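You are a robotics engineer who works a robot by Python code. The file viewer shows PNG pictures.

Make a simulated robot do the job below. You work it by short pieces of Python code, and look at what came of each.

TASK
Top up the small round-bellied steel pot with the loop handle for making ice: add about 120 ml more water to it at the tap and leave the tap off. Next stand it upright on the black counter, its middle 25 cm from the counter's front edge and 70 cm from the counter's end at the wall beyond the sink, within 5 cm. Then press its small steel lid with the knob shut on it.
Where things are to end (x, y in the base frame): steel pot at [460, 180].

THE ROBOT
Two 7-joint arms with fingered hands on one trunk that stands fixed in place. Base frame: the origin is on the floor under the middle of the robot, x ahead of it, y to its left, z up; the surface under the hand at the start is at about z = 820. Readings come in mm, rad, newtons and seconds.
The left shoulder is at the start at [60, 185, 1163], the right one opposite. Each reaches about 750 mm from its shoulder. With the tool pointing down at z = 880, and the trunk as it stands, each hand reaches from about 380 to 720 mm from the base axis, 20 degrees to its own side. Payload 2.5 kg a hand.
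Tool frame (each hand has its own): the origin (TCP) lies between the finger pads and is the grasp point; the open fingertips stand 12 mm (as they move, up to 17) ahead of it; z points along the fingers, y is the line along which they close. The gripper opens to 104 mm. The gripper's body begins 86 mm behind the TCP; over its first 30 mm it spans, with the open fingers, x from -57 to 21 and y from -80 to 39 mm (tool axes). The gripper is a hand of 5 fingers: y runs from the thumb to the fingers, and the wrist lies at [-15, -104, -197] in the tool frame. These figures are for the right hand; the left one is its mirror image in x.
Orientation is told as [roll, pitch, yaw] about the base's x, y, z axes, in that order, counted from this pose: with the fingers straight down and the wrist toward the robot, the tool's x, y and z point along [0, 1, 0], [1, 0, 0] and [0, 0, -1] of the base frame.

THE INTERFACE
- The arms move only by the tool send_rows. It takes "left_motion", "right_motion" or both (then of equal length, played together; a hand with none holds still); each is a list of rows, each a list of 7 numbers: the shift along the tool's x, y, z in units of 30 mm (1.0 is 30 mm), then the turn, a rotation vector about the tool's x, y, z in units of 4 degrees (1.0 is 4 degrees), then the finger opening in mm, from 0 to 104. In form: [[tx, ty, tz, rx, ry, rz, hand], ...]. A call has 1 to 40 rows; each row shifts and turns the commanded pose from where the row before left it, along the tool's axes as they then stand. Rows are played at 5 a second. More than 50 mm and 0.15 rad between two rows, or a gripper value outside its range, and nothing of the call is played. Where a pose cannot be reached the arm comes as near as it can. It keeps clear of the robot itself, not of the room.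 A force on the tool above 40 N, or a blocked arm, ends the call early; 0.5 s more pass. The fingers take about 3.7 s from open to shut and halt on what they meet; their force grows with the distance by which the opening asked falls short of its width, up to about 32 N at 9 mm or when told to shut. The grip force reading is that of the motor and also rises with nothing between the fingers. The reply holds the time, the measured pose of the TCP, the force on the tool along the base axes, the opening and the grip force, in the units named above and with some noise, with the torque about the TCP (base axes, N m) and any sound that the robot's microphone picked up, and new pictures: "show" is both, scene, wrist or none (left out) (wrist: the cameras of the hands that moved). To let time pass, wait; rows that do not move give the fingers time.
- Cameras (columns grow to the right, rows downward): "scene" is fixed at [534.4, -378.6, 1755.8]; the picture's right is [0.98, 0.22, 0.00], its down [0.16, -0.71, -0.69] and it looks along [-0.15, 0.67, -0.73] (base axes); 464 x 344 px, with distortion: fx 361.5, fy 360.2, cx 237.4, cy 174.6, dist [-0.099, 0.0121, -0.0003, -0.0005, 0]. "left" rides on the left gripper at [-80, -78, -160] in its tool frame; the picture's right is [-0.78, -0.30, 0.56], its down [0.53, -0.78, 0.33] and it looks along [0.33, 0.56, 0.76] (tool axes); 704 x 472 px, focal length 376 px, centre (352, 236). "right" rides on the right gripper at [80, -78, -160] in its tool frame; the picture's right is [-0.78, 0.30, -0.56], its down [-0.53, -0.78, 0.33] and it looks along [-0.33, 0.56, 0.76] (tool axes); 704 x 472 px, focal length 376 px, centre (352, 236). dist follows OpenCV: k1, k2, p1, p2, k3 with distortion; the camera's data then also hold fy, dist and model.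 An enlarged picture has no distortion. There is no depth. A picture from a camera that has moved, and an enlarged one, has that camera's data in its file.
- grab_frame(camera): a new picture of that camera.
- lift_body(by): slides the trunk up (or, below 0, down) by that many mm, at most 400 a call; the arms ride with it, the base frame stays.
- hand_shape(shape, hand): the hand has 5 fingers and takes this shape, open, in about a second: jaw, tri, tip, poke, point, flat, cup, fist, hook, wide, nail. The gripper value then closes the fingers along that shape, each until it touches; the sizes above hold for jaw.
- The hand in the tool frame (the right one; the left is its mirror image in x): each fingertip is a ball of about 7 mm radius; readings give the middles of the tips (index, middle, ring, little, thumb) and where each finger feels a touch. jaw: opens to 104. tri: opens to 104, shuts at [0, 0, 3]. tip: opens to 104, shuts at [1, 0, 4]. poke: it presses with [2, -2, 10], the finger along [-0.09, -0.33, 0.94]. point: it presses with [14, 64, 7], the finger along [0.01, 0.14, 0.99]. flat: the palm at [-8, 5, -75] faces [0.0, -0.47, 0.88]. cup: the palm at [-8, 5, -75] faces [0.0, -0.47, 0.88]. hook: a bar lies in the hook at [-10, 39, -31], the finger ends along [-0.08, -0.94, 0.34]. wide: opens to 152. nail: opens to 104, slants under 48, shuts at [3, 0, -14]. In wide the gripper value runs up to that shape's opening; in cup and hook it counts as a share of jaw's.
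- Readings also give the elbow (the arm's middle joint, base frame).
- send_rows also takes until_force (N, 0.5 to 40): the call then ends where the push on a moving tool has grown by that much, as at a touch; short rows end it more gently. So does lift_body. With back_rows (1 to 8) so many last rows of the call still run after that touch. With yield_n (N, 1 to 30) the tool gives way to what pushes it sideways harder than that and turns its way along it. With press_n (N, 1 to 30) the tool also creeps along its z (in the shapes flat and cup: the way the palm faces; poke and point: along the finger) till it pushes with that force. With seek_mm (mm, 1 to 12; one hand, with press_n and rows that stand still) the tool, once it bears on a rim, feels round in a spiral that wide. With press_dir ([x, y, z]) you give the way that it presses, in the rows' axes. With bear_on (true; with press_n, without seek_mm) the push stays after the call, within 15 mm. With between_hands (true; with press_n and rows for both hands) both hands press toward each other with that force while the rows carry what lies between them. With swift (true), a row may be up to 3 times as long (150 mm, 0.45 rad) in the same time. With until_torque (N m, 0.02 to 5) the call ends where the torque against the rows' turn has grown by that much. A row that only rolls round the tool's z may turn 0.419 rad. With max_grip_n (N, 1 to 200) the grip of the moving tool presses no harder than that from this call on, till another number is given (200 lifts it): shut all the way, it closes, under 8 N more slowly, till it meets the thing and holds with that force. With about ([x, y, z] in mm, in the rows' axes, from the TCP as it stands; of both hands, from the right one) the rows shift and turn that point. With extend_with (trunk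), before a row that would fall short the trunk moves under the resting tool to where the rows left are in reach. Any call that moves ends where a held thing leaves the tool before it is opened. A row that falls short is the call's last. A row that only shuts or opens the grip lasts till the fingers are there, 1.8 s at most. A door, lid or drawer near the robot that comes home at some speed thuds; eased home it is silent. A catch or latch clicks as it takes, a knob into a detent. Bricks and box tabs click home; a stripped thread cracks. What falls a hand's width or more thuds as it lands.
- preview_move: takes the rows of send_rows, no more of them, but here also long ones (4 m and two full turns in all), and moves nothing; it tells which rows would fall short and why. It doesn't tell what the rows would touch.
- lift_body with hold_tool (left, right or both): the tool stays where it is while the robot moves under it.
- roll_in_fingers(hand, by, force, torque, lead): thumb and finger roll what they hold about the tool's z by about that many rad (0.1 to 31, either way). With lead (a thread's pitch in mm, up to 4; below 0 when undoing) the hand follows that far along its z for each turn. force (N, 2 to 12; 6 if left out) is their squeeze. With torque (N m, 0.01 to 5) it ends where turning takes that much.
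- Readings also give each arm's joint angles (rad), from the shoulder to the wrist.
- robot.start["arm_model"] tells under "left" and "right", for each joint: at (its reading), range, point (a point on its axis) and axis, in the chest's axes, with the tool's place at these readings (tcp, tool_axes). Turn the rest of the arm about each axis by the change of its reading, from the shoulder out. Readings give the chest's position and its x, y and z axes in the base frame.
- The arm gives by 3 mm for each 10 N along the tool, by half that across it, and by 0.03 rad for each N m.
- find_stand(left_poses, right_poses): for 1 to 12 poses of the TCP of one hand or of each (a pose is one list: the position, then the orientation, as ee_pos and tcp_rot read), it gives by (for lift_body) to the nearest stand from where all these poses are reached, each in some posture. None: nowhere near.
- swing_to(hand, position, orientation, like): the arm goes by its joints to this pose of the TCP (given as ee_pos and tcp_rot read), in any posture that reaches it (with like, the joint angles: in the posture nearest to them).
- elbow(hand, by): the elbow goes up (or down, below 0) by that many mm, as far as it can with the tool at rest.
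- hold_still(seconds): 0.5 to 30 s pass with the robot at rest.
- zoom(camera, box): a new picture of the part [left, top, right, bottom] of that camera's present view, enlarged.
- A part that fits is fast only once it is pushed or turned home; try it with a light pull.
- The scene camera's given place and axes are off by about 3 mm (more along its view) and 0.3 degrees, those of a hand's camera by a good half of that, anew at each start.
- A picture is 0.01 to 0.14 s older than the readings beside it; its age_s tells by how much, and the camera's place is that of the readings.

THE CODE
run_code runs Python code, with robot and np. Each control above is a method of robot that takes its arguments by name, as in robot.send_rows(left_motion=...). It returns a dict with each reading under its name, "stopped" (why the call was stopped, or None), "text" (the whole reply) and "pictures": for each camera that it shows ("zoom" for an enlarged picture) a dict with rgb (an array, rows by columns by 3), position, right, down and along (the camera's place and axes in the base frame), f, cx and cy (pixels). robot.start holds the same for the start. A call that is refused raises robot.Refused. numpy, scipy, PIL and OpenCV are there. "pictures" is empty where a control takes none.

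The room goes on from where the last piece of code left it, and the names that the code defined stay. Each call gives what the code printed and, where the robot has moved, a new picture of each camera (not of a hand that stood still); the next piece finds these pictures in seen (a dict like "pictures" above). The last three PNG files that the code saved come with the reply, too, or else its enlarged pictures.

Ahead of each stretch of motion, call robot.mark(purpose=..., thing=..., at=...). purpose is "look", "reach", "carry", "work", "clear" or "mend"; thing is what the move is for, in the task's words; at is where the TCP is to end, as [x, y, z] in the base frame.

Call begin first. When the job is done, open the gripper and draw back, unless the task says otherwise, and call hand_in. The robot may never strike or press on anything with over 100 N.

Request:
begin()

```text
The code runs in /workdir/runs/start0.
time: 0.0
left_ee_pos: [254.4, 364.7, 1252.3]
left_tcp_rot: [-0.001, 0.002, 0.0]
left_ft_force: [0.0, 0.3, -0.5]
left_ft_torque: [0.03, 0.0, -0.02]
left_width: 103.6
left_grasp_force: 0.0
left_shape: jaw
left_fingertips: [[-6.4, 57.4, 3.2], [11.3, 59.2, 4.0], [28.3, 60.5, 0.4], [43.1, 56.9, -18.7], [-0.3, -59.7, 1.6]]
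left_joint angles: [0.826, 2.011, 0.138, 1.808, 2.077, -1.763, 0.278]
left_elbow: [-12.0, 429.3, 1258.4]
right_ee_pos: [382.1, 14.5, 1182.3]
right_tcp_rot: [-0.001, 0.002, 0.001]
right_ft_force: [-1.0, 1.4, 0.0]
right_ft_torque: [0.04, 0.0, 0.0]
right_width: 103.7
right_grasp_force: 0.1
right_shape: jaw
right_fingertips: [[6.2, 58.6, 2.5], [-10.8, 58.4, 2.8], [-27.9, 59.0, 0.2], [-43.4, 56.6, -19.3], [-0.3, -59.6, 2.3]]
right_joint angles: [2.238, 0.326, -1.431, 1.812, -1.518, 1.707, -1.649]
right_elbow: [262.6, -255.2, 1329.8]
trunk travel left (down, up): [-718.0, 132.0]
chest position: [2.1, 1.7, 1163.8]
chest axes: [[1.0, 0.0, -0.0021], [0.0, 1.0, -0.0018], [0.0021, 0.0018, 1.0]]
at 0 s; pictures: scene, right, left
```

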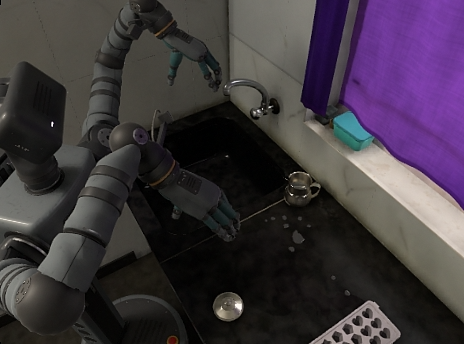

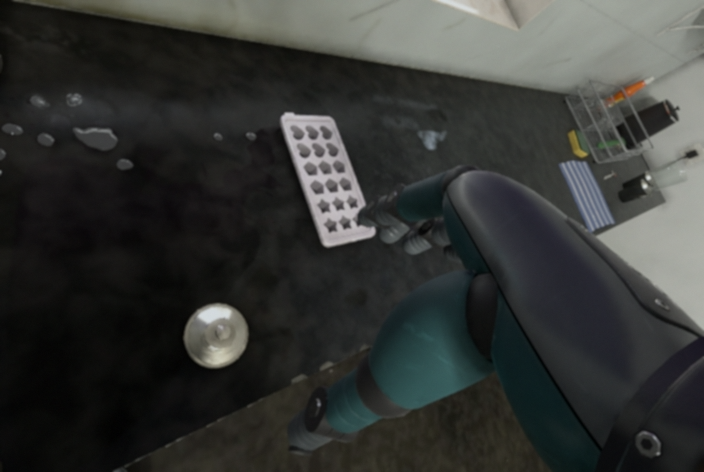

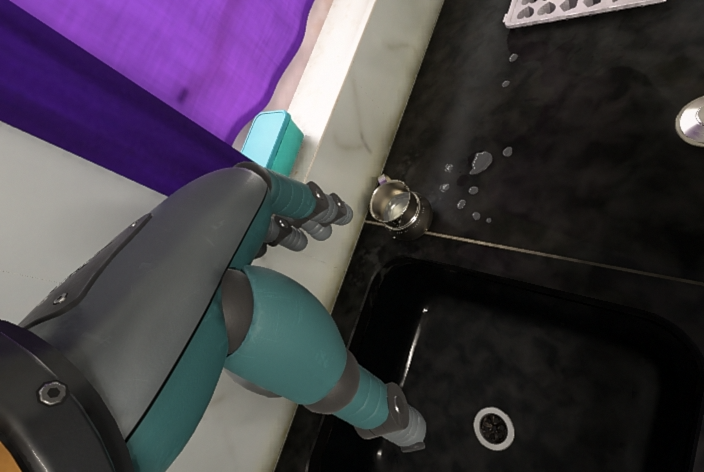

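```python
import json
from PIL import Image
print(robot.start.keys())
print(robot.start["arm_model"])
for k,v in robot.start["pictures"].items():
    print(k,{a:(b if a!='rgb' else b.shape) for a,b in v.items()})
z1=robot.zoom(camera="scene",box=[210,60,300,130])
z2=robot.zoom(camera="scene",box=[265,155,345,215])
z3=robot.zoom(camera="scene",box=[190,275,270,335])
print(z1['text'])
for z in (z1,z2,z3):
    print({a:(b if a!='rgb' else b.shape) for a,b in z['pictures']['zoom'].items()})
```

```text
dict_keys(['stopped', 'text', 'time', 'left_ee_pos', 'left_tcp_rot', 'left_ft_force', 'left_ft_torque', 'left_width', 'left_grasp_force', 'left_shape', 'left_fingertips', 'left_joint angles', 'left_elbow', 'right_ee_pos', 'right_tcp_rot', 'right_ft_force', 'right_ft_torque', 'right_width', 'right_grasp_force', 'right_shape', 'right_fingertips', 'right_joint angles', 'right_elbow', 'trunk travel left (down, up)', 'chest position', 'chest axes', 'pictures', 'arm_model'])
{'left': {'at': [0.82519, 2.00975, 0.13718, 1.80781, 2.07694, -1.76331, 0.27716], 'range': [[-1.15192, 2.96706], [-0.40143, 2.56563], [-2.56563, 2.56563], [0.03491, 2.51327], [-2.86234, 2.86234], [-2.00713, 2.00713], [-3.00197, 3.00197]], 'point': [[57.5, 122.7, 0.3], [57.5, 182.9, 0.4], [32.2, 256.2, 23.8], [-15.4, 426.0, 94.8], [33.2, 421.2, 163.2], [143.6, 374.4, 288.4], [176.8, 374.5, 244.6]], 'axis': [[0.0, -1.0, -0.0018], [0.6768, -0.0013, 0.7362], [0.3129, -0.9047, -0.2893], [0.7527, 0.4219, -0.5054], [-0.6366, 0.2703, -0.7223], [-0.2178, -0.9615, -0.1678], [-0.6043, -0.0021, 0.7967]], 'slides': [False, False, False, False, False, False, False], 'tcp': [248.6, 359.9, 91.5], 'tool_axes': [[-0.0002, 1.0, 0.0025], [1.0, 0.0002, 0.0032], [0.0032, 0.0025, -1.0]]}, 'right': {'at': [2.23699, 0.32638, -1.43169,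 1.812, -1.51791, 1.70676, -1.65003], 'range': [[-1.15192, 2.96706], [-0.40143, 2.56563], [-2.56563, 2.56563], [0.03491, 2.51327], [-2.86234, 2.86234], [-2.00713, 2.00713], [-3.00197, 3.00197]], 'point': [[57.5, -126.9, -0.1], [57.5, -187.1, -0.2], [117.7, -213.1, 47.3], [261.5, -255.2, 164.2], [275.2, -176.4, 190.0], [271.9, -5.2, 217.4], [305.1, -5.1, 173.6]], 'axis': [[0.0, -1.0, -0.0018], [0.6197, 0.0014, -0.7848], [0.7434, -0.3217, 0.5864], [-0.6486, -0.1326, 0.7495], [-0.0191, 0.9872, 0.1582], [-0.7941, 0.0812, -0.6023], [0.6045, 0.002, -0.7966]], 'slides': [False, False, False, False, False, False, False], 'tcp': [377.0, 10.3, 20.6], 'tool_axes': [[0.0003, 1.0, 0.0028], [1.0, -0.0003, 0.0033], [0.0033, 0.0028, -1.0]]}}
scene {'position': array([ 534.4, -378.6, 1755.8]), 'right': array([0.9753, 0.221 , 0.    ]), 'down': array([ 0.1604, -0.7079, -0.6878]), 'along': array([-0.152 ,  0.6708, -0.7259]), 'f': 361.5, 'cx': 237.4, 'cy': 174.6, 'fy': 360.2, 'dist': array([-0.099 ,  0.0121, -0.0003, -0.0005,  0.    ]), 'model': 'radial', 'age_s': 0.083, 'rgb': (344, 464, 3)}
right {'position': array([ 303.7,   94.6, 1343.2]), 'right': array([ 0.296 , -0.7756,  0.5575]), 'down': array([-0.7769, -0.535 , -0.3318]), 'along': array([ 0.5556, -0.3349, -0.761 ]), 'f': 375.8, 'cx': 352.0, 'cy': 236.0, 'age_s': 0.072, 'rgb': (472, 704, 3)}
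left {'position': array([ 176.6,  283.3, 1412.9]), 'right': array([-0.2959, -0.7781, -0.5541]), 'down': array([-0.7781,  0.5328, -0.3326]), 'along': array([ 0.5541,  0.3328, -0.763 ]), 'f': 375.8, 'cx': 352.0, 'cy': 236.0, 'age_s': 0.064, 'rgb': (472, 704, 3)}
4.85 times; it has an f, cx and cy of its own
{'position': array([ 534.4, -378.6, 1755.8]), 'right': array([0.9753, 0.221 , 0.    ]), 'down': array([ 0.1604, -0.7079, -0.6878]), 'along': array([-0.152 ,  0.6708, -0.7259]), 'f': 1753.9, 'cx': 145.2, 'cy': 565.3, 'age_s': 0.083, 'rgb': (348, 464, 3)}
{'position': array([ 534.4, -378.6, 1755.8]), 'right': array([0.9753, 0.221 , 0.    ]), 'down': array([ 0.1604, -0.7079, -0.6878]), 'along': array([-0.152 ,  0.6708, -0.7259]), 'f': 2066.5, 'cx': -158.0, 'cy': 113.4, 'age_s': 0.083, 'rgb': (348, 464, 3)}
{'position': array([ 534.4, -378.6, 1755.8]), 'right': array([0.9753, 0.221 , 0.    ]), 'down': array([ 0.1604, -0.7079, -0.6878]), 'along': array([-0.152 ,  0.6708, -0.7259]), 'f': 1997.1, 'cx': 273.6, 'cy': -561.1, 'age_s': 0.083, 'rgb': (348, 464, 3)}
at 0 s; pictures: 002_zoom.png, 003_zoom.png, 004_zoom.png
```

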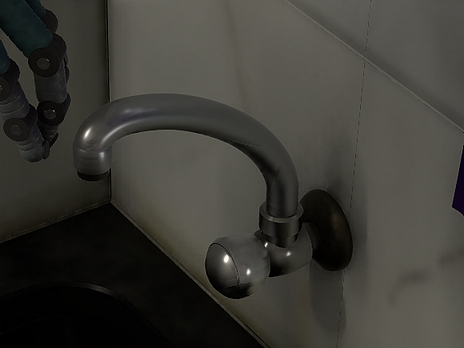

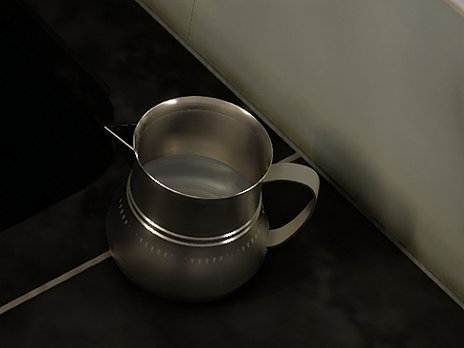

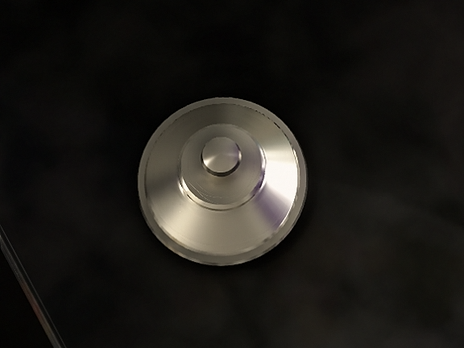

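```python
S=robot.start["pictures"]
Z={'tap_s':z1['pictures']['zoom'],'pot_s':z2['pictures']['zoom'],'lid_s':z3['pictures']['zoom']}
Z['pot_l']=robot.zoom(camera="left",box=[345,165,465,245])['pictures']['zoom']
Z['lid_r']=robot.zoom(camera="right",box=[157,295,277,375])['pictures']['zoom']
Z['sink_s']=robot.zoom(camera="scene",box=[120,60,340,260])['pictures']['zoom']
def bright(p,name,g=0.5,sc=1):
    a=(255*(p['rgb']/255.)**g).astype(np.uint8)
    im=Image.fromarray(a)
    if sc!=1: im=im.resize((int(im.width*sc),int(im.height*sc)),Image.LANCZOS)
    im.save(name)
bright(Z['pot_l'],'a.png',0.6,1.5);bright(Z['lid_r'],'b.png',0.8);bright(Z['sink_s'],'c.png',0.5,2)
```

```text
at 0 s; pictures: a.png, b.png, c.png
```

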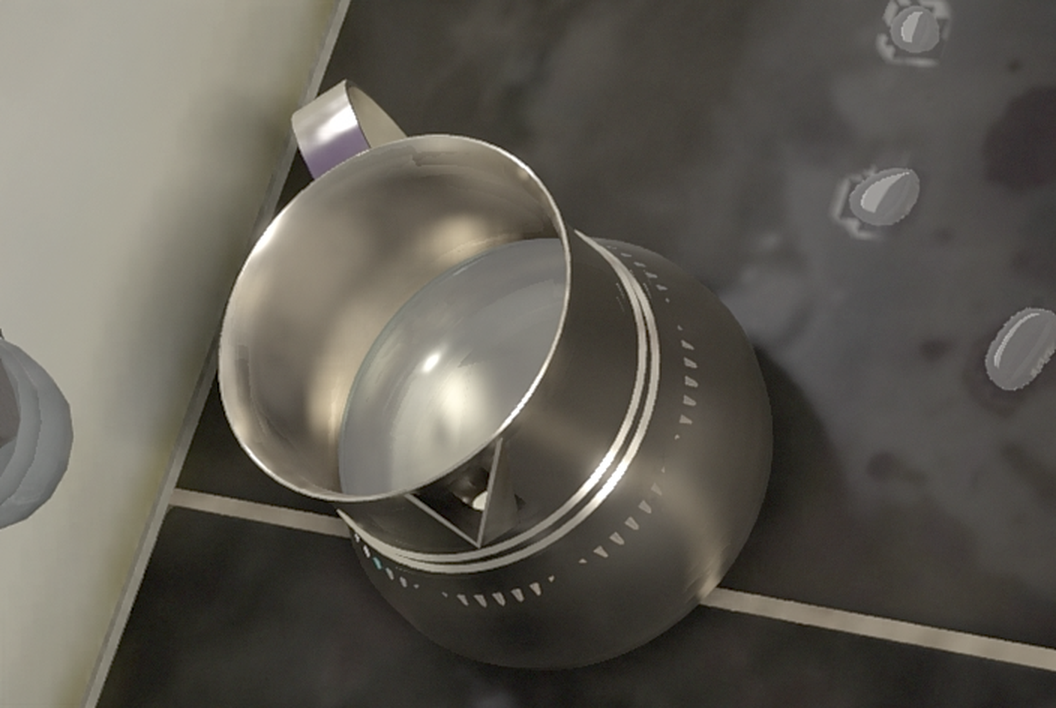

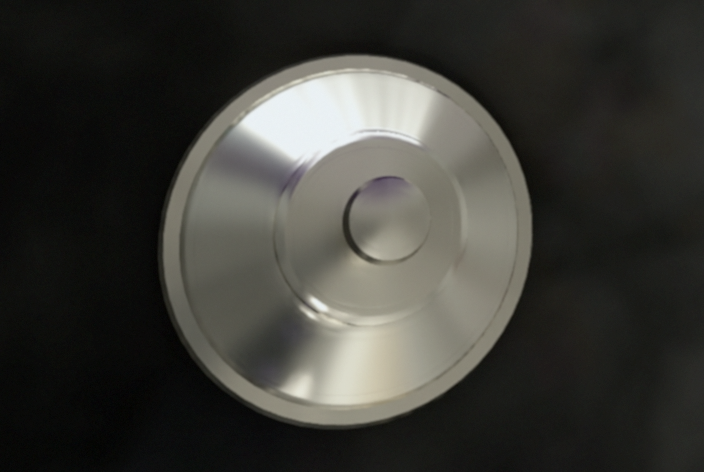

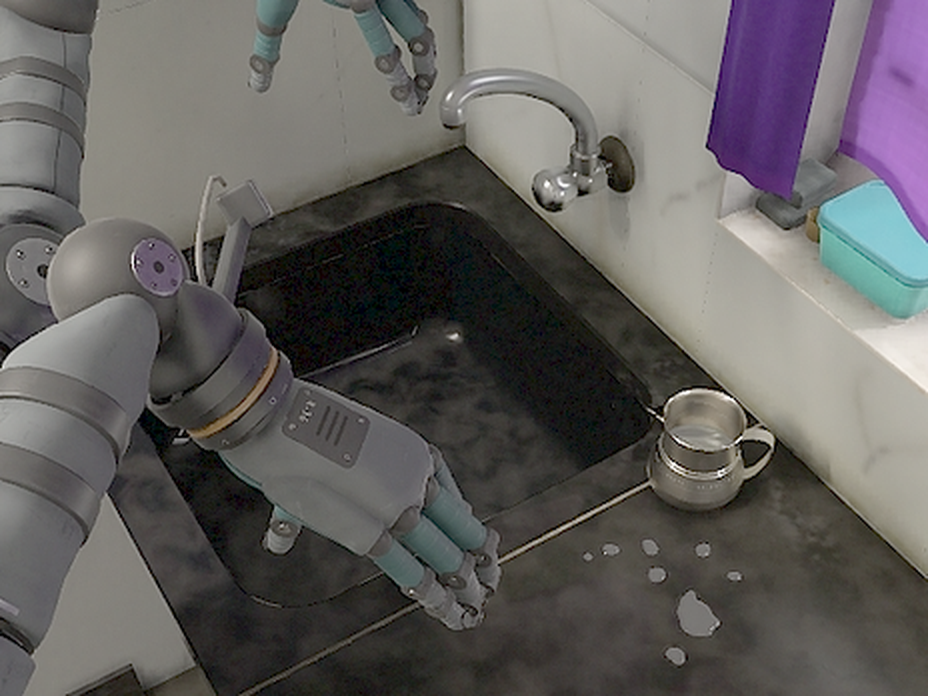

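```python
import cv2
from scipy.spatial.transform import Rotation as Rot
from scipy.optimize import least_squares
np.set_printoptions(precision=2,suppress=True,linewidth=160)
def ray(p,u,v):
    if 'dist' in p:
        K=np.array([[p['f'],0,p['cx']],[0,p['fy'],p['cy']],[0,0,1]])
        x,y=cv2.undistortPoints(np.array([[[u,v]]],float),K,np.array(p['dist']))[0,0]
    else:
        x=(u-p['cx'])/p['f'];y=(v-p['cy'])/p['f']
    d=p['right']*x+p['down']*y+p['along']
    return np.array(p['position'],float),d/np.linalg.norm(d)
def onz(p,u,v,z):
    o,d=ray(p,u,v);return o+d*(z-o[2])/d[2]
def onplane(p,u,v,p0,n):
    o,d=ray(p,u,v);return o+d*((p0-o)@n)/(d@n)
def proj(p,P):
    P=np.atleast_2d(P)-p['position']
    x=P@p['right']/(P@p['along']);y=P@p['down']/(P@p['along'])
    if 'dist' in p:
        k1,k2,p1,p2,k3=p['dist'];r2=x*x+y*y;s=1+k1*r2+k2*r2*r2
        x,y=x*s+2*p1*x*y+p2*(r2+2*x*x),y*s+p1*(r2+2*y*y)+2*p2*x*y
        return np.c_[p['f']*x+p['cx'],p['fy']*y+p['cy']]
    return np.c_[p['f']*x+p['cx'],p['f']*y+p['cy']]
def tri(*rs):
    A=np.zeros((3,3));b=np.zeros(3)
    for o,d in rs:
        M=np.eye(3)-np.outer(d,d);A+=M;b+=M@o
    X=np.linalg.solve(A,b)
    return X,[round(float(np.linalg.norm(np.cross(X-o,d))),2) for o,d in rs]
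print('spout tip',tri(ray(Z['pot_s'],105,127),ray(Z['pot_l'],480/1.5,546/1.5)))
print('rim c',tri(ray(Z['pot_s'],203,147),ray(Z['pot_l'],395/1.5,317/1.5)))
print('seam end',tri(ray(Z['pot_s'],299,155),ray(Z['pot_l'],174/1.5,497/1.5)))
print('knob',tri(ray(Z['lid_s'],220.5,154.5),ray(Z['lid_r'],389,219)))
print('lid c',tri(ray(Z['lid_s'],222,181),ray(Z['lid_r'],346,241)))
s=Z['sink_s']
for n,(u,v) in dict(corner=(464,146),wall2=(926,578),seamfront=(240,694),front1=(112,500),front2=(212,694),sinkA=(430,203),sinkB=(655,430),sinkC=(275,605),endwall=(275,218)).items():
    print(n,onz(s,u/2,v/2,820))
for u,v in [(120,468),(368,347),(10,3),(560,92)]: print(onz(S['right'],u,v,820))
for u,v in [(443,0),(275,470),(365,222),(703,284),(400,258),(690,325)]: print(onz(S['left'],u,v,820))
```

```text
spout tip (array([502.27, 418.62, 914.52]), [2.17, 2.17])
rim c (array([556.8 , 414.53, 914.92]), [2.67, 2.67])
seam end (array([616.67, 502.86, 827.91]), [2.87, 2.87])
knob (array([423.03,  -0.79, 861.61]), [0.71, 0.71])
lid c (array([422.63,  -0.48, 831.17]), [1.16, 1.16])
corner [205.32 921.75 820.  ]
wall2 [780.25 353.99 820.  ]
seamfront [207.01 101.11 820.  ]
front1 [ 10.02 273.61 820.  ]
front2 [183.7   95.83 820.  ]
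sinkA [192.7  795.46 820.  ]
sinkB [512.86 481.46 820.  ]
sinkC [205.6  193.46 820.  ]
endwall [ 16.18 725.07 820.  ]
[261.06  20.17 820.  ]
[ 515.88 -234.84  820.  ]
[681.79 440.55 820.  ]
[1939.65 -804.79  820.  ]
[1013.09  119.45  820.  ]
[266.74 853.65 820.  ]
[617.82 503.61 820.  ]
[256.52 137.25 820.  ]
[503.72 467.17 820.  ]
[222.47 176.74 820.  ]
at 0 s; pictures: none, as the robot has not moved
```

```python
A=np.array([1,1,0])/2**.5;B=np.array([-1,1,0])/2**.5;UP=np.array([0,0,1.])
def ab(P): P=np.asarray(P);return np.stack([P@A,P@B,P[...,2]],-1)
def xy(a,b,z): return a*A+b*B+z*UP
t=Z['tap_s']
pl=onplane(t,329,229,800*A,A);print(ab(pl))
b0=ab(pl)[1]
for n,(u,v) in dict(outlet=(93,174),knobface=(221,270),knobback=(255,258),top=(165,95),riser=(282,208),knobtop=(230,237),knobbot=(238,298)).items():
    print(n,ab(onplane(t,u,v,b0*B,B)))
print('drain',[ab(onz(S['left'],494,428,z)) for z in (600,640,680)])
Z['knob_s']=robot.zoom(camera="scene",box=[242,92,290,128])['pictures']['zoom']
bright(Z['knob_s'],'a.png',0.55,2)
bright(Z['tap_s'],'b.png',0.55,2)
bright(Z['pot_s'],'c.png',0.55,2.5)
```

```text
[800.   192.59 982.24]
outlet [ 598.52  192.59 1102.69]
knobface [703.34 192.59 983.49]
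knobback [733.23 192.59 982.28]
top [ 653.77  192.59 1142.84]
riser [ 754.84  192.59 1017.79]
knobtop [ 710.07  192.59 1009.81]
knobbot [719.68 192.59 951.4 ]
drain [array([504.21, 209.42, 600.  ]), array([495.4 , 202.83, 640.  ]), array([486.6 , 196.24, 680.  ])]
at 0 s; pictures: a.png, b.png, c.png
```

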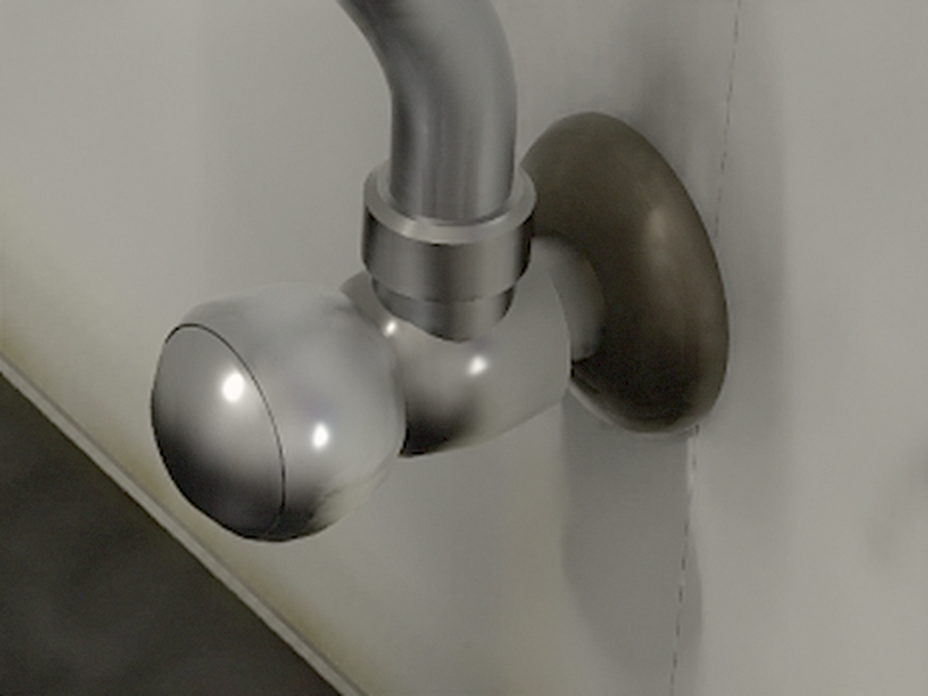

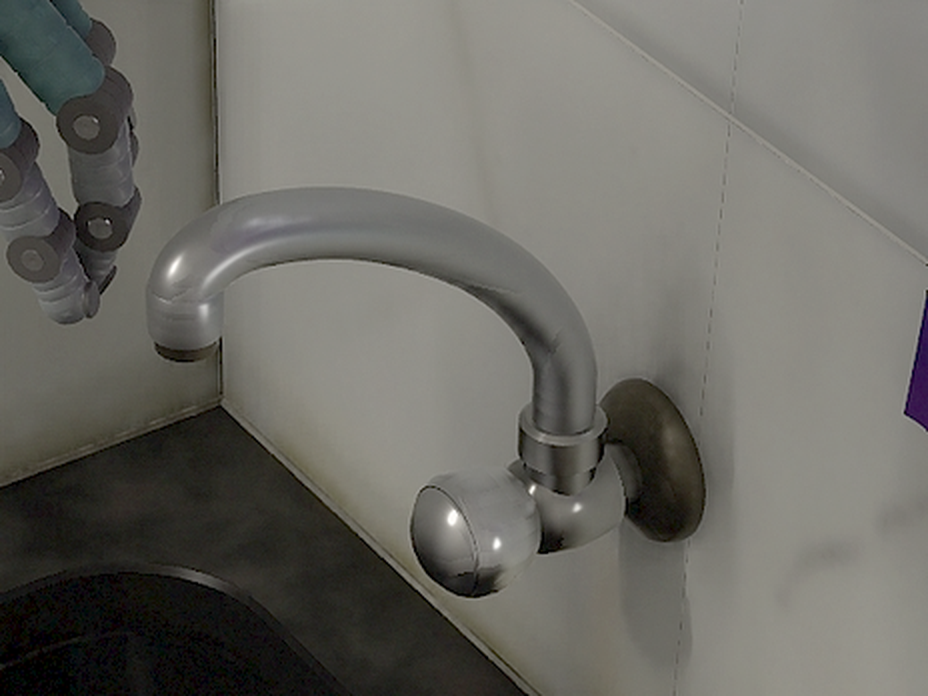

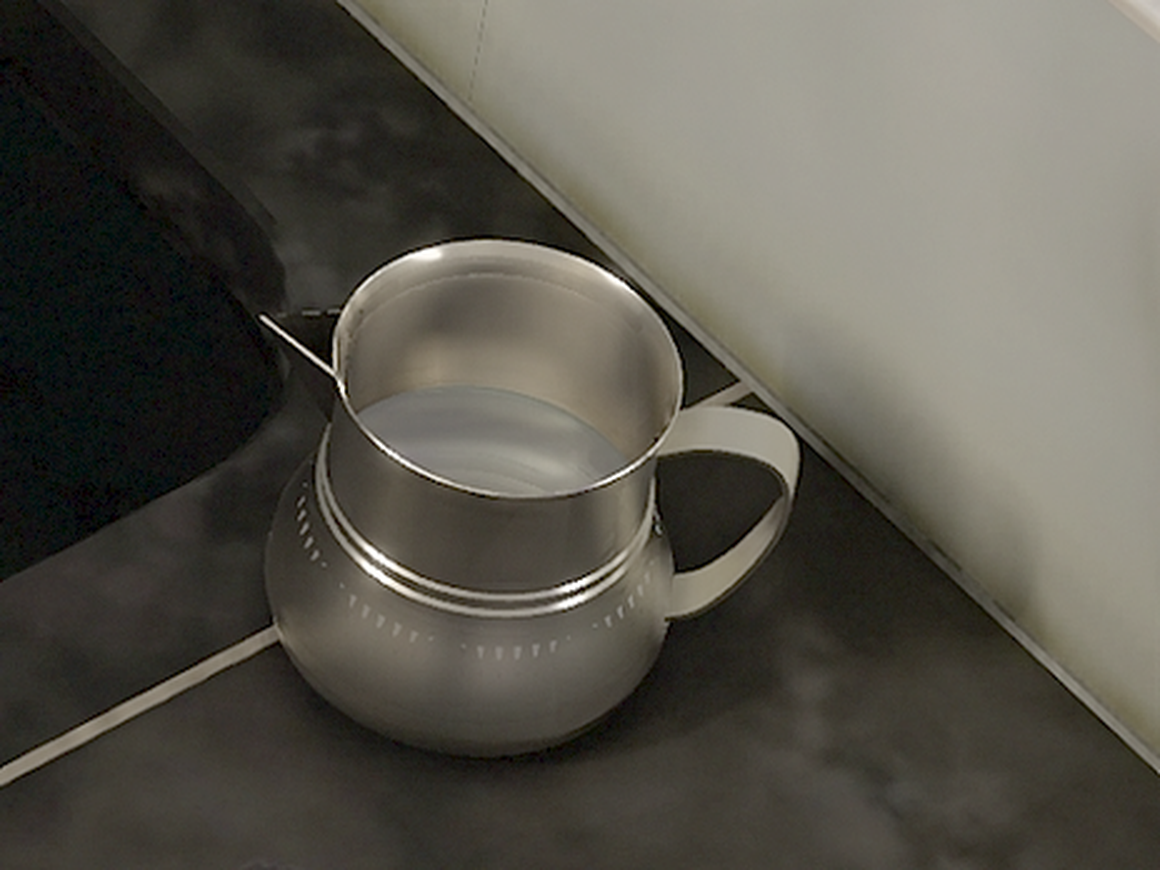

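```python
def zoom(c,box): return robot.zoom(camera=c,box=[int(round(b)) for b in box])['pictures']['zoom']
Z['dr_s']=zoom('scene',[255,205,325,258])
Z['dr_l']=zoom('left',[415,140,545,228])
Z['dr_r']=zoom('right',[0,80,150,180])
bright(Z['dr_s'],'a.png',0.55,2);bright(Z['dr_l'],'b.png',0.55,1.5);bright(Z['dr_r'],'c.png',0.55,1.5)
```

```text
at 0 s; pictures: a.png, b.png, c.png
```

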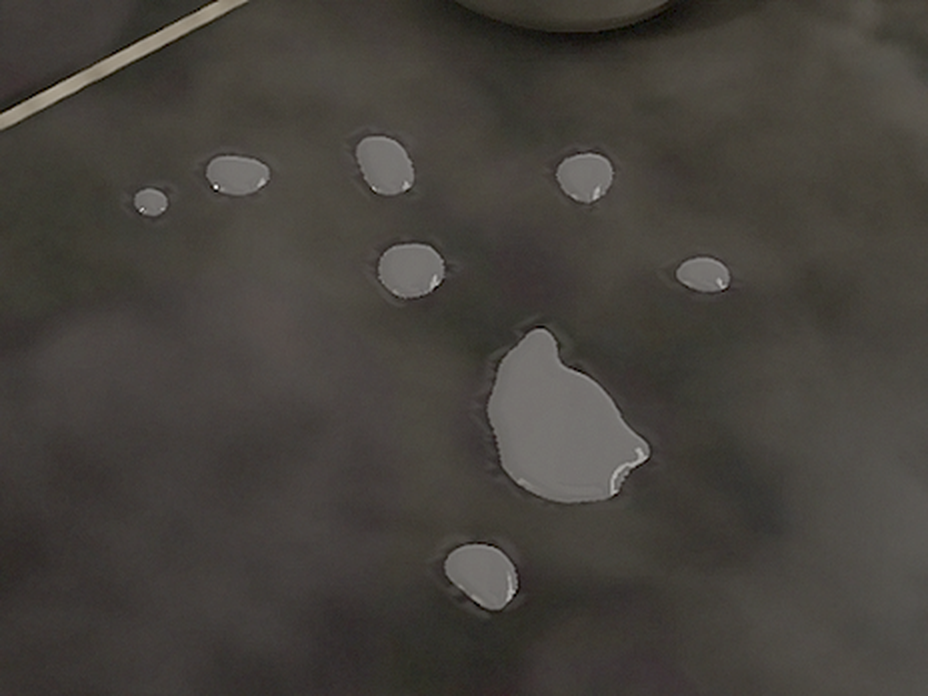

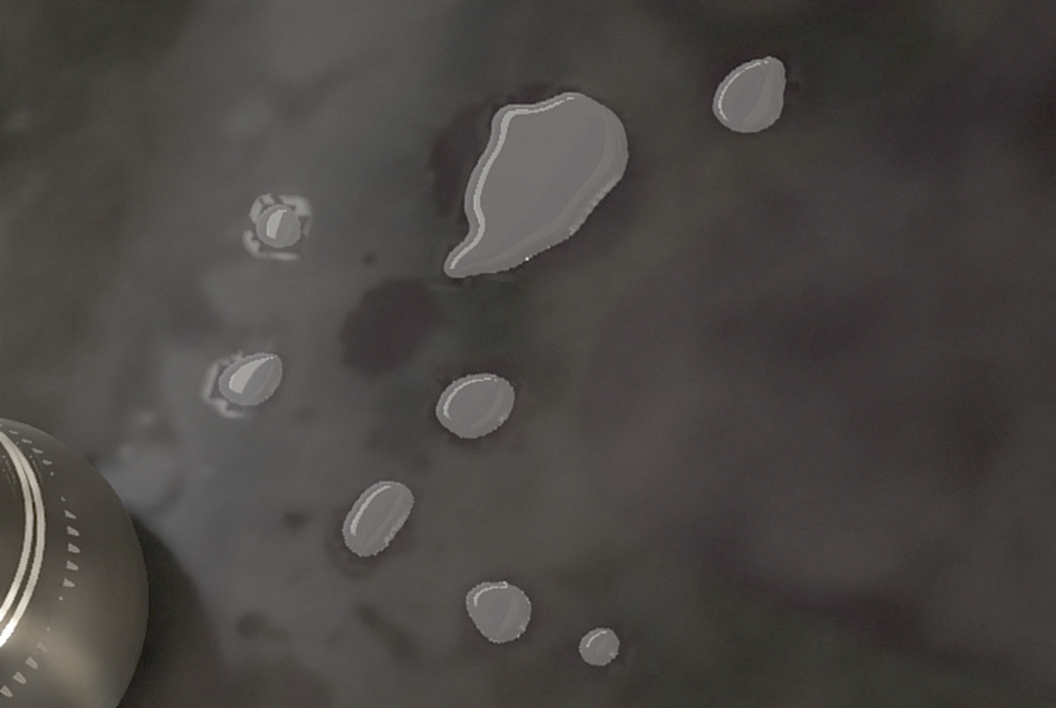

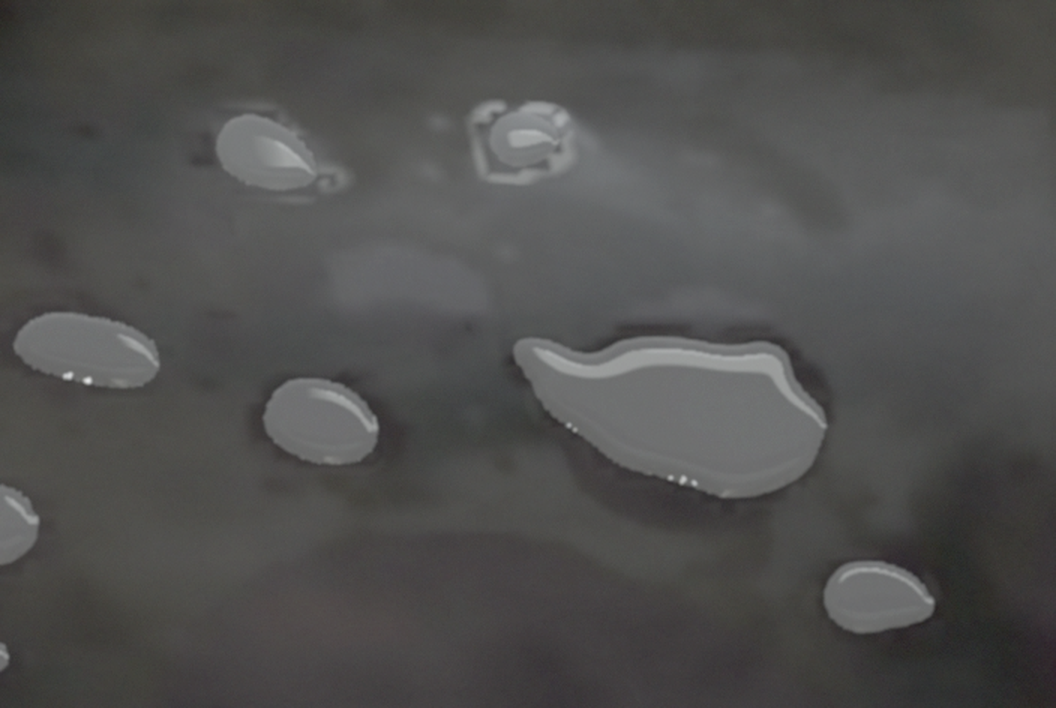

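```python
Z['lid_l']=zoom('left',[584,80,704,160])
Z['sink_l']=zoom('left',[330,222,704,472])
Z['sink_s2']=zoom('scene',[165,105,295,202])
bright(Z['lid_l'],'a.png',0.55,1.5);bright(Z['sink_l'],'b.png',0.4,1.5);bright(Z['sink_s2'],'c.png',0.4,2)
```

```text
at 0 s; pictures: a.png, b.png, c.png
```

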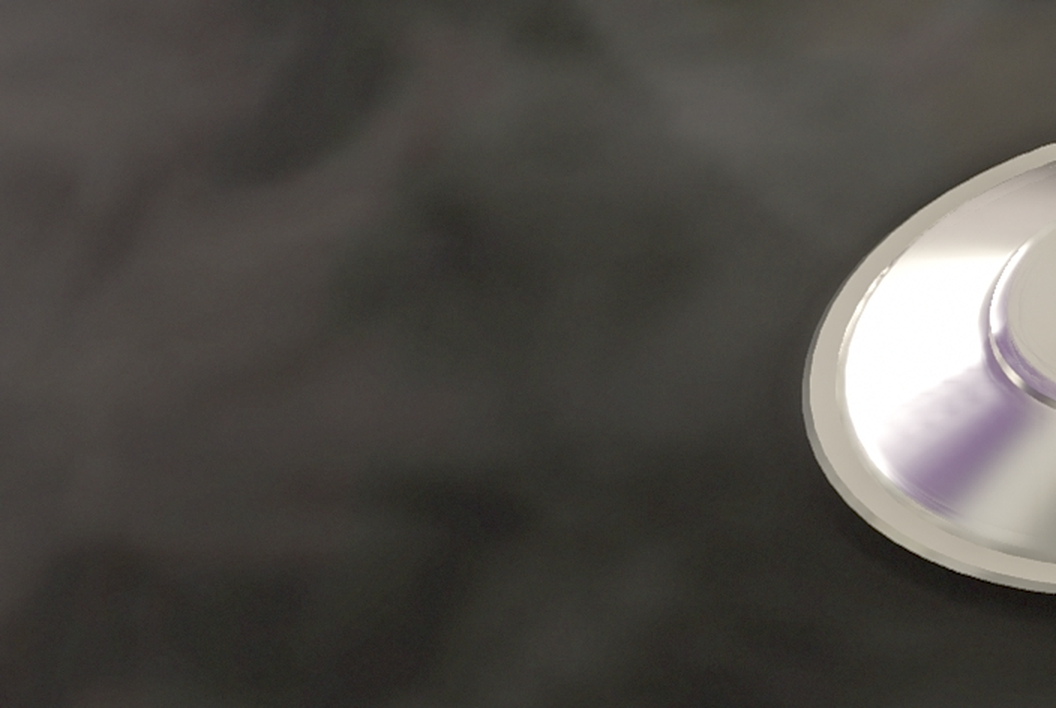

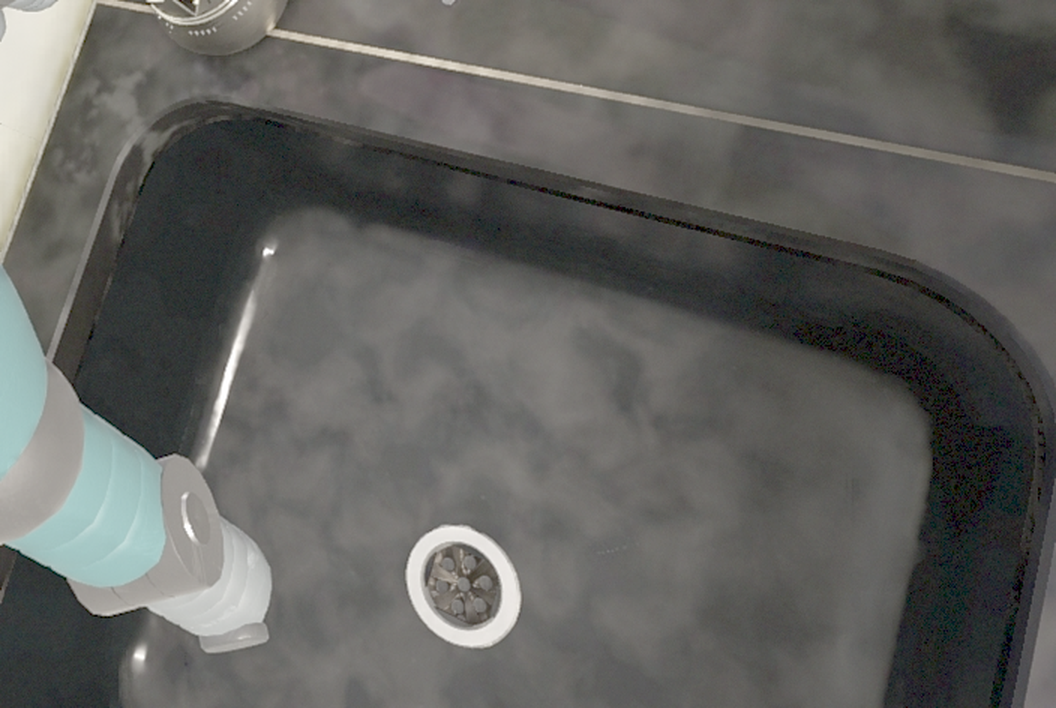

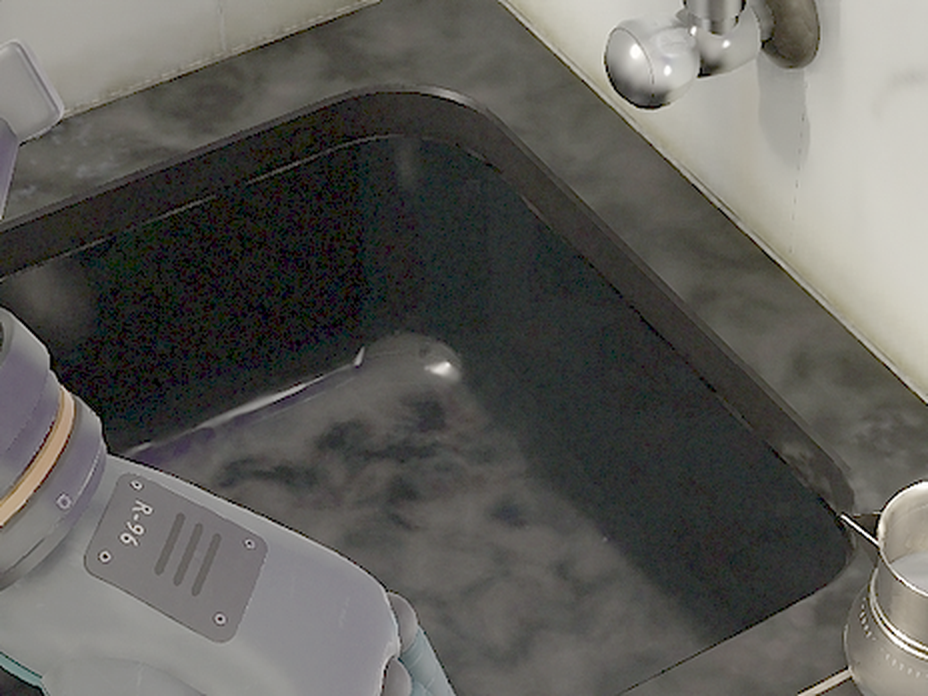

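```python
for k in Z: Z[k]['cam']={'s':'scene','l':'left','r':'right'}[k.split('_')[1][0]]
for k in S: S[k]['cam']=k
def zoom(c,box):
    p=robot.zoom(camera=c,box=[int(round(b)) for b in box])['pictures']['zoom'];p['cam']=c;return p
CAL={c:np.zeros(6) for c in ('scene','left','right')}
def cor(p,cal=None):
    d=(cal or CAL)[p['cam']]
    M=np.c_[p['right'],p['down'],p['along']]
    q=dict(p);q['position']=p['position']+M@d[:3]
    M2=M@Rot.from_rotvec(d[3:]/1000).as_matrix()
    q['right'],q['down'],q['along']=M2.T
    return q
def o(k,u,v,s): return (k,(u+.5)/s-.5,(v+.5)/s-.5)
PTS=[
 ([o('dr_s',151,201,2),o('dr_l',599,647,1.5)],True),
 ([o('dr_s',238,175,2),o('dr_l',499,611,1.5)],True),
 ([o('dr_s',385,165,2),o('dr_l',378,518,1.5),o('dr_r',87,350,1.5)],True),
 ([o('dr_s',585,177,2),o('dr_l',251,379,1.5),o('dr_r',264,153,1.5)],True),
 ([o('dr_s',411,270,2),o('dr_l',475,405,1.5),o('dr_r',320,421,1.5)],True),
 ([o('dr_s',704,274,2),o('dr_l',279,226,1.5),o('dr_r',525,138,1.5)],True),
 ([o('dr_s',482,575,2),o('dr_l',750,95,1.5),o('dr_r',877,597,1.5)],True),
 ([o('pot_s',262,317,2.5),o('pot_l',480,546,1.5)],False),
 ([o('pot_s',748,387,2.5),o('pot_l',174,497,1.5)],True),
 ([o('lid_s',220.5,154.5,1),o('lid_r',389,219,1)],False),
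]
def ba(PTS,zs=2.0):
    X0=np.array([tri(*[ray(cor(Z[k]),u,v) for k,u,v in ob])[0] for ob,_ in PTS])
    def un(x): return {'scene':x[:6],'left':x[6:12],'right':x[12:18]},x[18],x[19:].reshape(-1,3)
    def res(x):
        cal,zc,X=un(x);r=[cal['scene']/[3,3,5,5,5,5],cal['left']/[1.8,1.8,2.5,3,3,3],cal['right']/[1.8,1.8,2.5,3,3,3],[(zc-820)/zs]]
        for (ob,fl),P in zip(PTS,X):
            for k,u,v in ob:
                r.append((proj(cor(Z[k],cal),P)[0]-[u,v])/(Z[k]['f']*0.0007))
            if fl:r.append([(P[2]-zc-0.5)/0.4])
        return np.concatenate(r)
    s=least_squares(res,np.r_[np.zeros(18),820,X0.ravel()])
    return un(s.x),s
(cal,zc,X),s=ba(PTS,5);print(cal,zc,s.cost);print(X)
CAL=cal
def circ(c,r,n=72,e1=np.array([1.,0,0]),e2=np.array([0,1.,0])):
    th=np.linspace(0,2*np.pi,n,endpoint=False);return np.asarray(c)+r*(np.outer(np.cos(th),e1)+np.outer(np.sin(th),e2))
def fitcirc(obs,x0,fix={}):
    def res(x):
        r=[np.linalg.norm(onz(cor(Z[k]),u,v,x[2])[:2]-x[:2])-x[3] for k,u,v in obs]
        return np.r_[r,[(x[i]-v)*20 for i,v in fix.items()]]
    s=least_squares(res,x0);return s.x,np.std(s.fun)
rim=[o('pot_s',u,v,2.5) for u,v in [(490,239),(400,260),(333,350),(360,428),(440,482),(530,497),(620,475),(683,385),(650,305),(570,252)]]+[o('pot_l',u,v,1.5) for u,v in [(445,134),(530,168),(571,270),(540,385),(440,478),(350,501),(260,464),(219,355),(245,262),(330,171)]]
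print('rim',fitcirc(rim,[557,415,915,40]))
lid=[o('lid_r',u,v,1) for u,v in [(358,55),(532,230),(335,425),(163,250),(470,100),(470,368),(215,373),(222,115)]]+[o('lid_s',u,v,1) for u,v in [(222,97),(306,181),(222,264),(138,181)]]+[o('lid_l',u,v,1.5) for u,v in [(809,400),(900,228),(1000,167),(900,541),(1000,581)]]
print('lid',fitcirc(lid,[423,0,830,42]))
kn=[o('lid_r',u,v,1) for u,v in [(391,177),(430,218),(388,260),(349,221)]]+[o('lid_s',u,v,1) for u,v in [(220,137),(239,154),(221,173),(202,155)]]
print('knob',fitcirc(kn,[423,0,860,9]))
dm=[o('lid_r',u,v,1) for u,v in [(376,136),(462,225),(370,317),(285,230)]]+[o('lid_s',u,v,1) for u,v in [(222,125),(262,165),(222,205),(182,165)]]
print('dome top',fitcirc(dm,[423,0,850,19]))
wat=[o('pot_s',u,v,2.5) for u,v in [(360,410),(400,392),(460,386),(520,395),(580,422),(622,458)]]+[o('pot_l',u,v,1.5) for u,v in [(560,239),(500,248),(440,280),(385,335),(348,400),(340,470)]]
pc=fitcirc(rim,[557,415,915,40])[0]
print('water',fitcirc(wat,[557,415,870,38],{0:pc[0],1:pc[1]}))
```

```text
{'scene': array([ 0.44,  0.8 , -0.35, -3.96, -0.08,  0.68]), 'left': array([-0.34, -0.03, -1.17,  0.99, -0.86,  1.86]), 'right': array([-0.56,  0.18,  1.08,  0.23, -0.32, -1.8 ])} 822.3344868018514 2.275157358525962
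[[474.1  300.52 822.84]
 [493.53 313.22 822.79]
 [528.62 324.11 822.84]
 [577.57 331.4  822.85]
 [539.13 294.36 822.85]
 [608.9  308.06 822.87]
 [566.39 213.2  822.84]
 [504.39 418.72 909.6 ]
 [619.33 503.05 822.81]
 [424.02  -2.47 854.56]]
rim (array([559.28, 414.57, 911.21,  38.57]), np.float64(0.28826332842662034))
lid (array([424.21,  -2.63, 828.7 ,  39.84]), np.float64(0.3050369081529644))
knob (array([424.17,  -2.58, 854.57,   8.58]), np.float64(0.059036980143231506))
dome top (array([424.39,  -2.51, 843.82,  18.96]), np.float64(0.25183900647706914))
water (array([559.27, 414.58, 859.82,  39.89]), np.float64(0.46200559668726615))
at 0 s; pictures: none, as the robot has not moved
```

```python
from PIL import ImageDraw
def over(p,curves,name,g=0.55,sc=2,dots=False):
    a=(255*(p['rgb']/255.)**g).astype(np.uint8)
    im=Image.fromarray(a).resize((int(a.shape[1]*sc),int(a.shape[0]*sc)),Image.LANCZOS);d=ImageDraw.Draw(im)
    q=cor(p)
    for i,c in enumerate(curves):
        uv=(proj(q,c)+.5)*sc-.5;col=['red','lime','cyan','yellow','magenta'][i%5]
        if dots or len(uv)==1:
            for u,v in uv:d.ellipse([u-1,v-1,u+1,v+1],fill=col)
        else:d.line([tuple(x) for x in uv],fill=col,width=1)
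    im.save(name)
fx={0:pc[0],1:pc[1]}
ring1=[o('pot_s',u,v,2.5) for u,v in [(375,553),(440,586),(510,598),(580,587),(630,545)]]+[o('pot_l',u,v,1.5) for u,v in [(642,350),(630,420),(600,472),(520,540),(440,557)]]
ring2=[o('pot_s',u,v,2.5) for u,v in [(375,572),(440,603),(510,614),(570,604),(630,563)]]+[o('pot_l',u,v,1.5) for u,v in [(655,360),(642,430),(612,482),(520,555),(440,570)]]
dots=[o('pot_s',u,v,2.5) for u,v in [(353,602),(397,632),(500,652),(553,647),(622,612)]]+[o('pot_l',u,v,1.5) for u,v in [(690,365),(687,416),(632,526),(602,553),(500,599),(463,600)]]
for n,ob in dict(r1=ring1,r2=ring2,dots=dots).items():print(n,fitcirc(ob,[557,415,870,38],fx))
# silhouette: closest approach of rays to the axis
def sil(k,u,v):
    oo,d=ray(cor(Z[k]),u,v)
    zs=np.arange(820,913,1.);P=oo+np.outer((zs-oo[2])/d[2],d)
    return np.linalg.norm(P[:,:2]-pc[:2],axis=1)
sl=[o('pot_l',u,v,1.5) for u,v in [(640,246),(690,275),(730,313),(760,365),(773,430),(765,500),(735,565),(700,608),(620,657),(540,669),(470,657),(410,625),(370,580),(352,540)]]+[o('pot_s',u,v,2.5) for u,v in [(264,560),(275,625),(310,680),(380,735),(480,757),(570,738),(640,680),(668,620),(672,560),(280,505),(305,470),(656,480),(332,405)]]
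R=np.array([sil(*x) for x in sl]).min(0)
print([(z,round(r,1)) for z,r in zip(range(820,913),R)][::3])
```

```text
r1 (array([559.28, 414.57, 874.89,  36.46]), np.float64(0.31281361340279024))
r2 (array([559.28, 414.57, 871.  ,  37.62]), np.float64(0.24165782348372467))
dots (array([559.28, 414.57, 860.03,  40.18]), np.float64(0.22264979035393567))
[(820, np.float64(38.1)), (823, np.float64(40.5)), (826, np.float64(42.3)), (829, np.float64(43.9)), (832, np.float64(45.1)), (835, np.float64(45.9)), (838, np.float64(46.2)), (841, np.float64(46.3)), (844, np.float64(45.2)), (847, np.float64(44.1)), (850, np.float64(43.1)), (853, np.float64(42.2)), (856, np.float64(41.5)), (859, np.float64(41.0)), (862, np.float64(40.6)), (865, np.float64(40.4)), (868, np.float64(40.0)), (871, np.float64(39.1)), (874, np.float64(38.2)), (877, np.float64(37.6)), (880, np.float64(37.2)), (883, np.float64(36.9)), (886, np.float64(36.7)), (889, np.float64(36.6)), (892, np.float64(36.6)), (895, np.float64(36.9)), (898, np.float64(37.3)), (901, np.float64(38.0)), (904, np.float64(38.8)), (907, np.float64(39.8)), (910, np.float64(41.0))]
at 0 s; pictures: none, as the robot has not moved
```

```python
from scipy.spatial.transform import Slerp, RotationSpline
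from scipy.interpolate import PchipInterpolator, CubicSpline
R0=np.array([[0,1,0],[1,0,0],[0,0,-1.]]).T
def Rof(rpy): return Rot.from_euler('xyz',rpy).as_matrix()@R0
def rpyof(R): return Rot.from_matrix(R@R0.T).as_euler('xyz')
def Rd(yaw,pitch=0,roll=0): return Rof(np.radians([roll,pitch,yaw]))
def rv(ax,deg): return Rot.from_rotvec(np.asarray(ax,float)*np.radians(deg)).as_matrix()
last=robot.start
def pose(h,r=None):
    r=r or last;return np.array(r[h+'_ee_pos'],float),Rof(r[h+'_tcp_rot'])
def rows_from(p0,Ra,poses):
    rows=[];p,R=p0,Ra
    for q,Q,g in poses:
        rows.append([*(R.T@(q-p)/30),*(np.degrees(Rot.from_matrix(R.T@Q).as_rotvec())/4),float(g)]);p,R=q,Q
    return [[float(x) for x in r] for r in rows]
def path(wps,v=30,w=6,n=None,ease=0.25):
    # wps: list of (p,R,g); smooth curve through them, eased in and out
    P=np.array([x[0] for x in wps],float);Rs=Rot.from_matrix([x[1] for x in wps]);G=[x[2] for x in wps]
    d=[max(np.linalg.norm(P[i+1]-P[i])/v,np.degrees((Rs[i].inv()*Rs[i+1]).magnitude())/w,1e-3) for i in range(len(P)-1)]
    s=np.r_[0,np.cumsum(d)]
    n=n or max(2,int(np.ceil(s[-1]/(1-ease))))
    tt=np.linspace(0,1,2001);vel=np.clip(np.minimum(tt,1-tt)/max(ease,1e-6),0,1);cs=np.cumsum(vel);cs=cs/cs[-1]
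    u=np.interp(np.arange(1,n+1)/n,tt,cs)*s[-1];u[-1]=s[-1]
    fp=PchipInterpolator(s,P);fr=PchipInterpolator(s,(Rs[0].inv()*Rs).as_rotvec())
    return [(fp(x),(Rs[0]*Rot.from_rotvec(fr(x))).as_matrix(),np.interp(x,s,G)) for x in u]
def Rknob(phi,th):
    Rc=np.c_[B,UP,A]
    return rv(-A,th)@rv(UP,-phi)@Rc
t=cor(Z['tap_s'])
print('wall',ab(onz(cor(Z['pot_l']),(346)/1.5,2/1.5,821.5)),ab(onz(cor(Z['pot_l']),(88)/1.5,705/1.5,821.5)),ab(onz(t,110,202.5,821.5)))
pl=onplane(t,329,229,800*A,A);print(ab(pl));b0=ab(pl)[1]
for n,(u,v) in dict(outlet=(93,174),knobface=(221,270),knobback=(255,258),riser=(282,208)).items():
    print(n,ab(onplane(t,u,v,b0*B,B)))
sk=cor(Z['sink_l'])
for u,v in [(110,180),(50,350),(330,122),(850,243),(1052,440),(1025,690)]:print('sink edge',ab(onz(sk,u/1.5,v/1.5,821.5)))
Rg=Rd(55);pg=np.array([559.3,414.6,893])
legs=[(pg+[0,0,70],Rg,104),(pg,Rg,104),(pg+[0,0,30],Rg,104),(xy(600,70,915),Rd(58),104),(xy(600,197,780),Rd(60),104),(xy(600,197,700),Rd(60),104),(xy(590,197,790),Rd(60),104),(xy(640,235,940),Rknob(28,-40),104),(xy(718,197,978),Rknob(28,-40),104),(xy(718,197,978),Rknob(28,0),104),(xy(718,197,978),Rknob(28,30),104)]
r=robot.preview_move(left_motion=rows_from(*pose('left'),legs));print(r['text']);print(r.keys())
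```

```text
wall [ 796.62 -210.99  821.5 ] [797.41 -29.78 821.5 ] [792.42 495.32 821.5 ]
[800.   191.02 975.72]
outlet [ 598.07  191.02 1097.34]
knobface [703.08 191.02 977.26]
knobback [733.04 191.02 975.95]
riser [ 754.72  191.02 1011.58]
sink edge [732.29  38.95 821.5 ]
sink edge [732.6  156.52 821.5 ]
sink edge [595.1  -34.54 821.5 ]
sink edge [339.87 -35.91 821.5 ]
sink edge [263.69  22.76 821.5 ]
sink edge [257.86 116.68 821.5 ]
left hand would fall short: row 8, 9, 10, 11 (row 8: joint 3, 7 at its end (1 is at the shoulder); short by 13.0 mm and 0.14 rad; another posture of the arm reaches the last pose; with extend_with the robot looks for a place from which the rows are in reach)
left fingertips at the last pose, as now bent (base frame): [[351.0, 662.0, 1033.0], [348.0, 677.0, 1027.0], [340.0, 691.0, 1019.0], [321.0, 697.0, 1005.0], [390.0, 626.0, 929.0]]
dict_keys(['stopped', 'text', 'left hand would fall short', 'left fingertips at the last pose, as now bent (base frame)', 'pictures'])
at 0 s; pictures: scene
```

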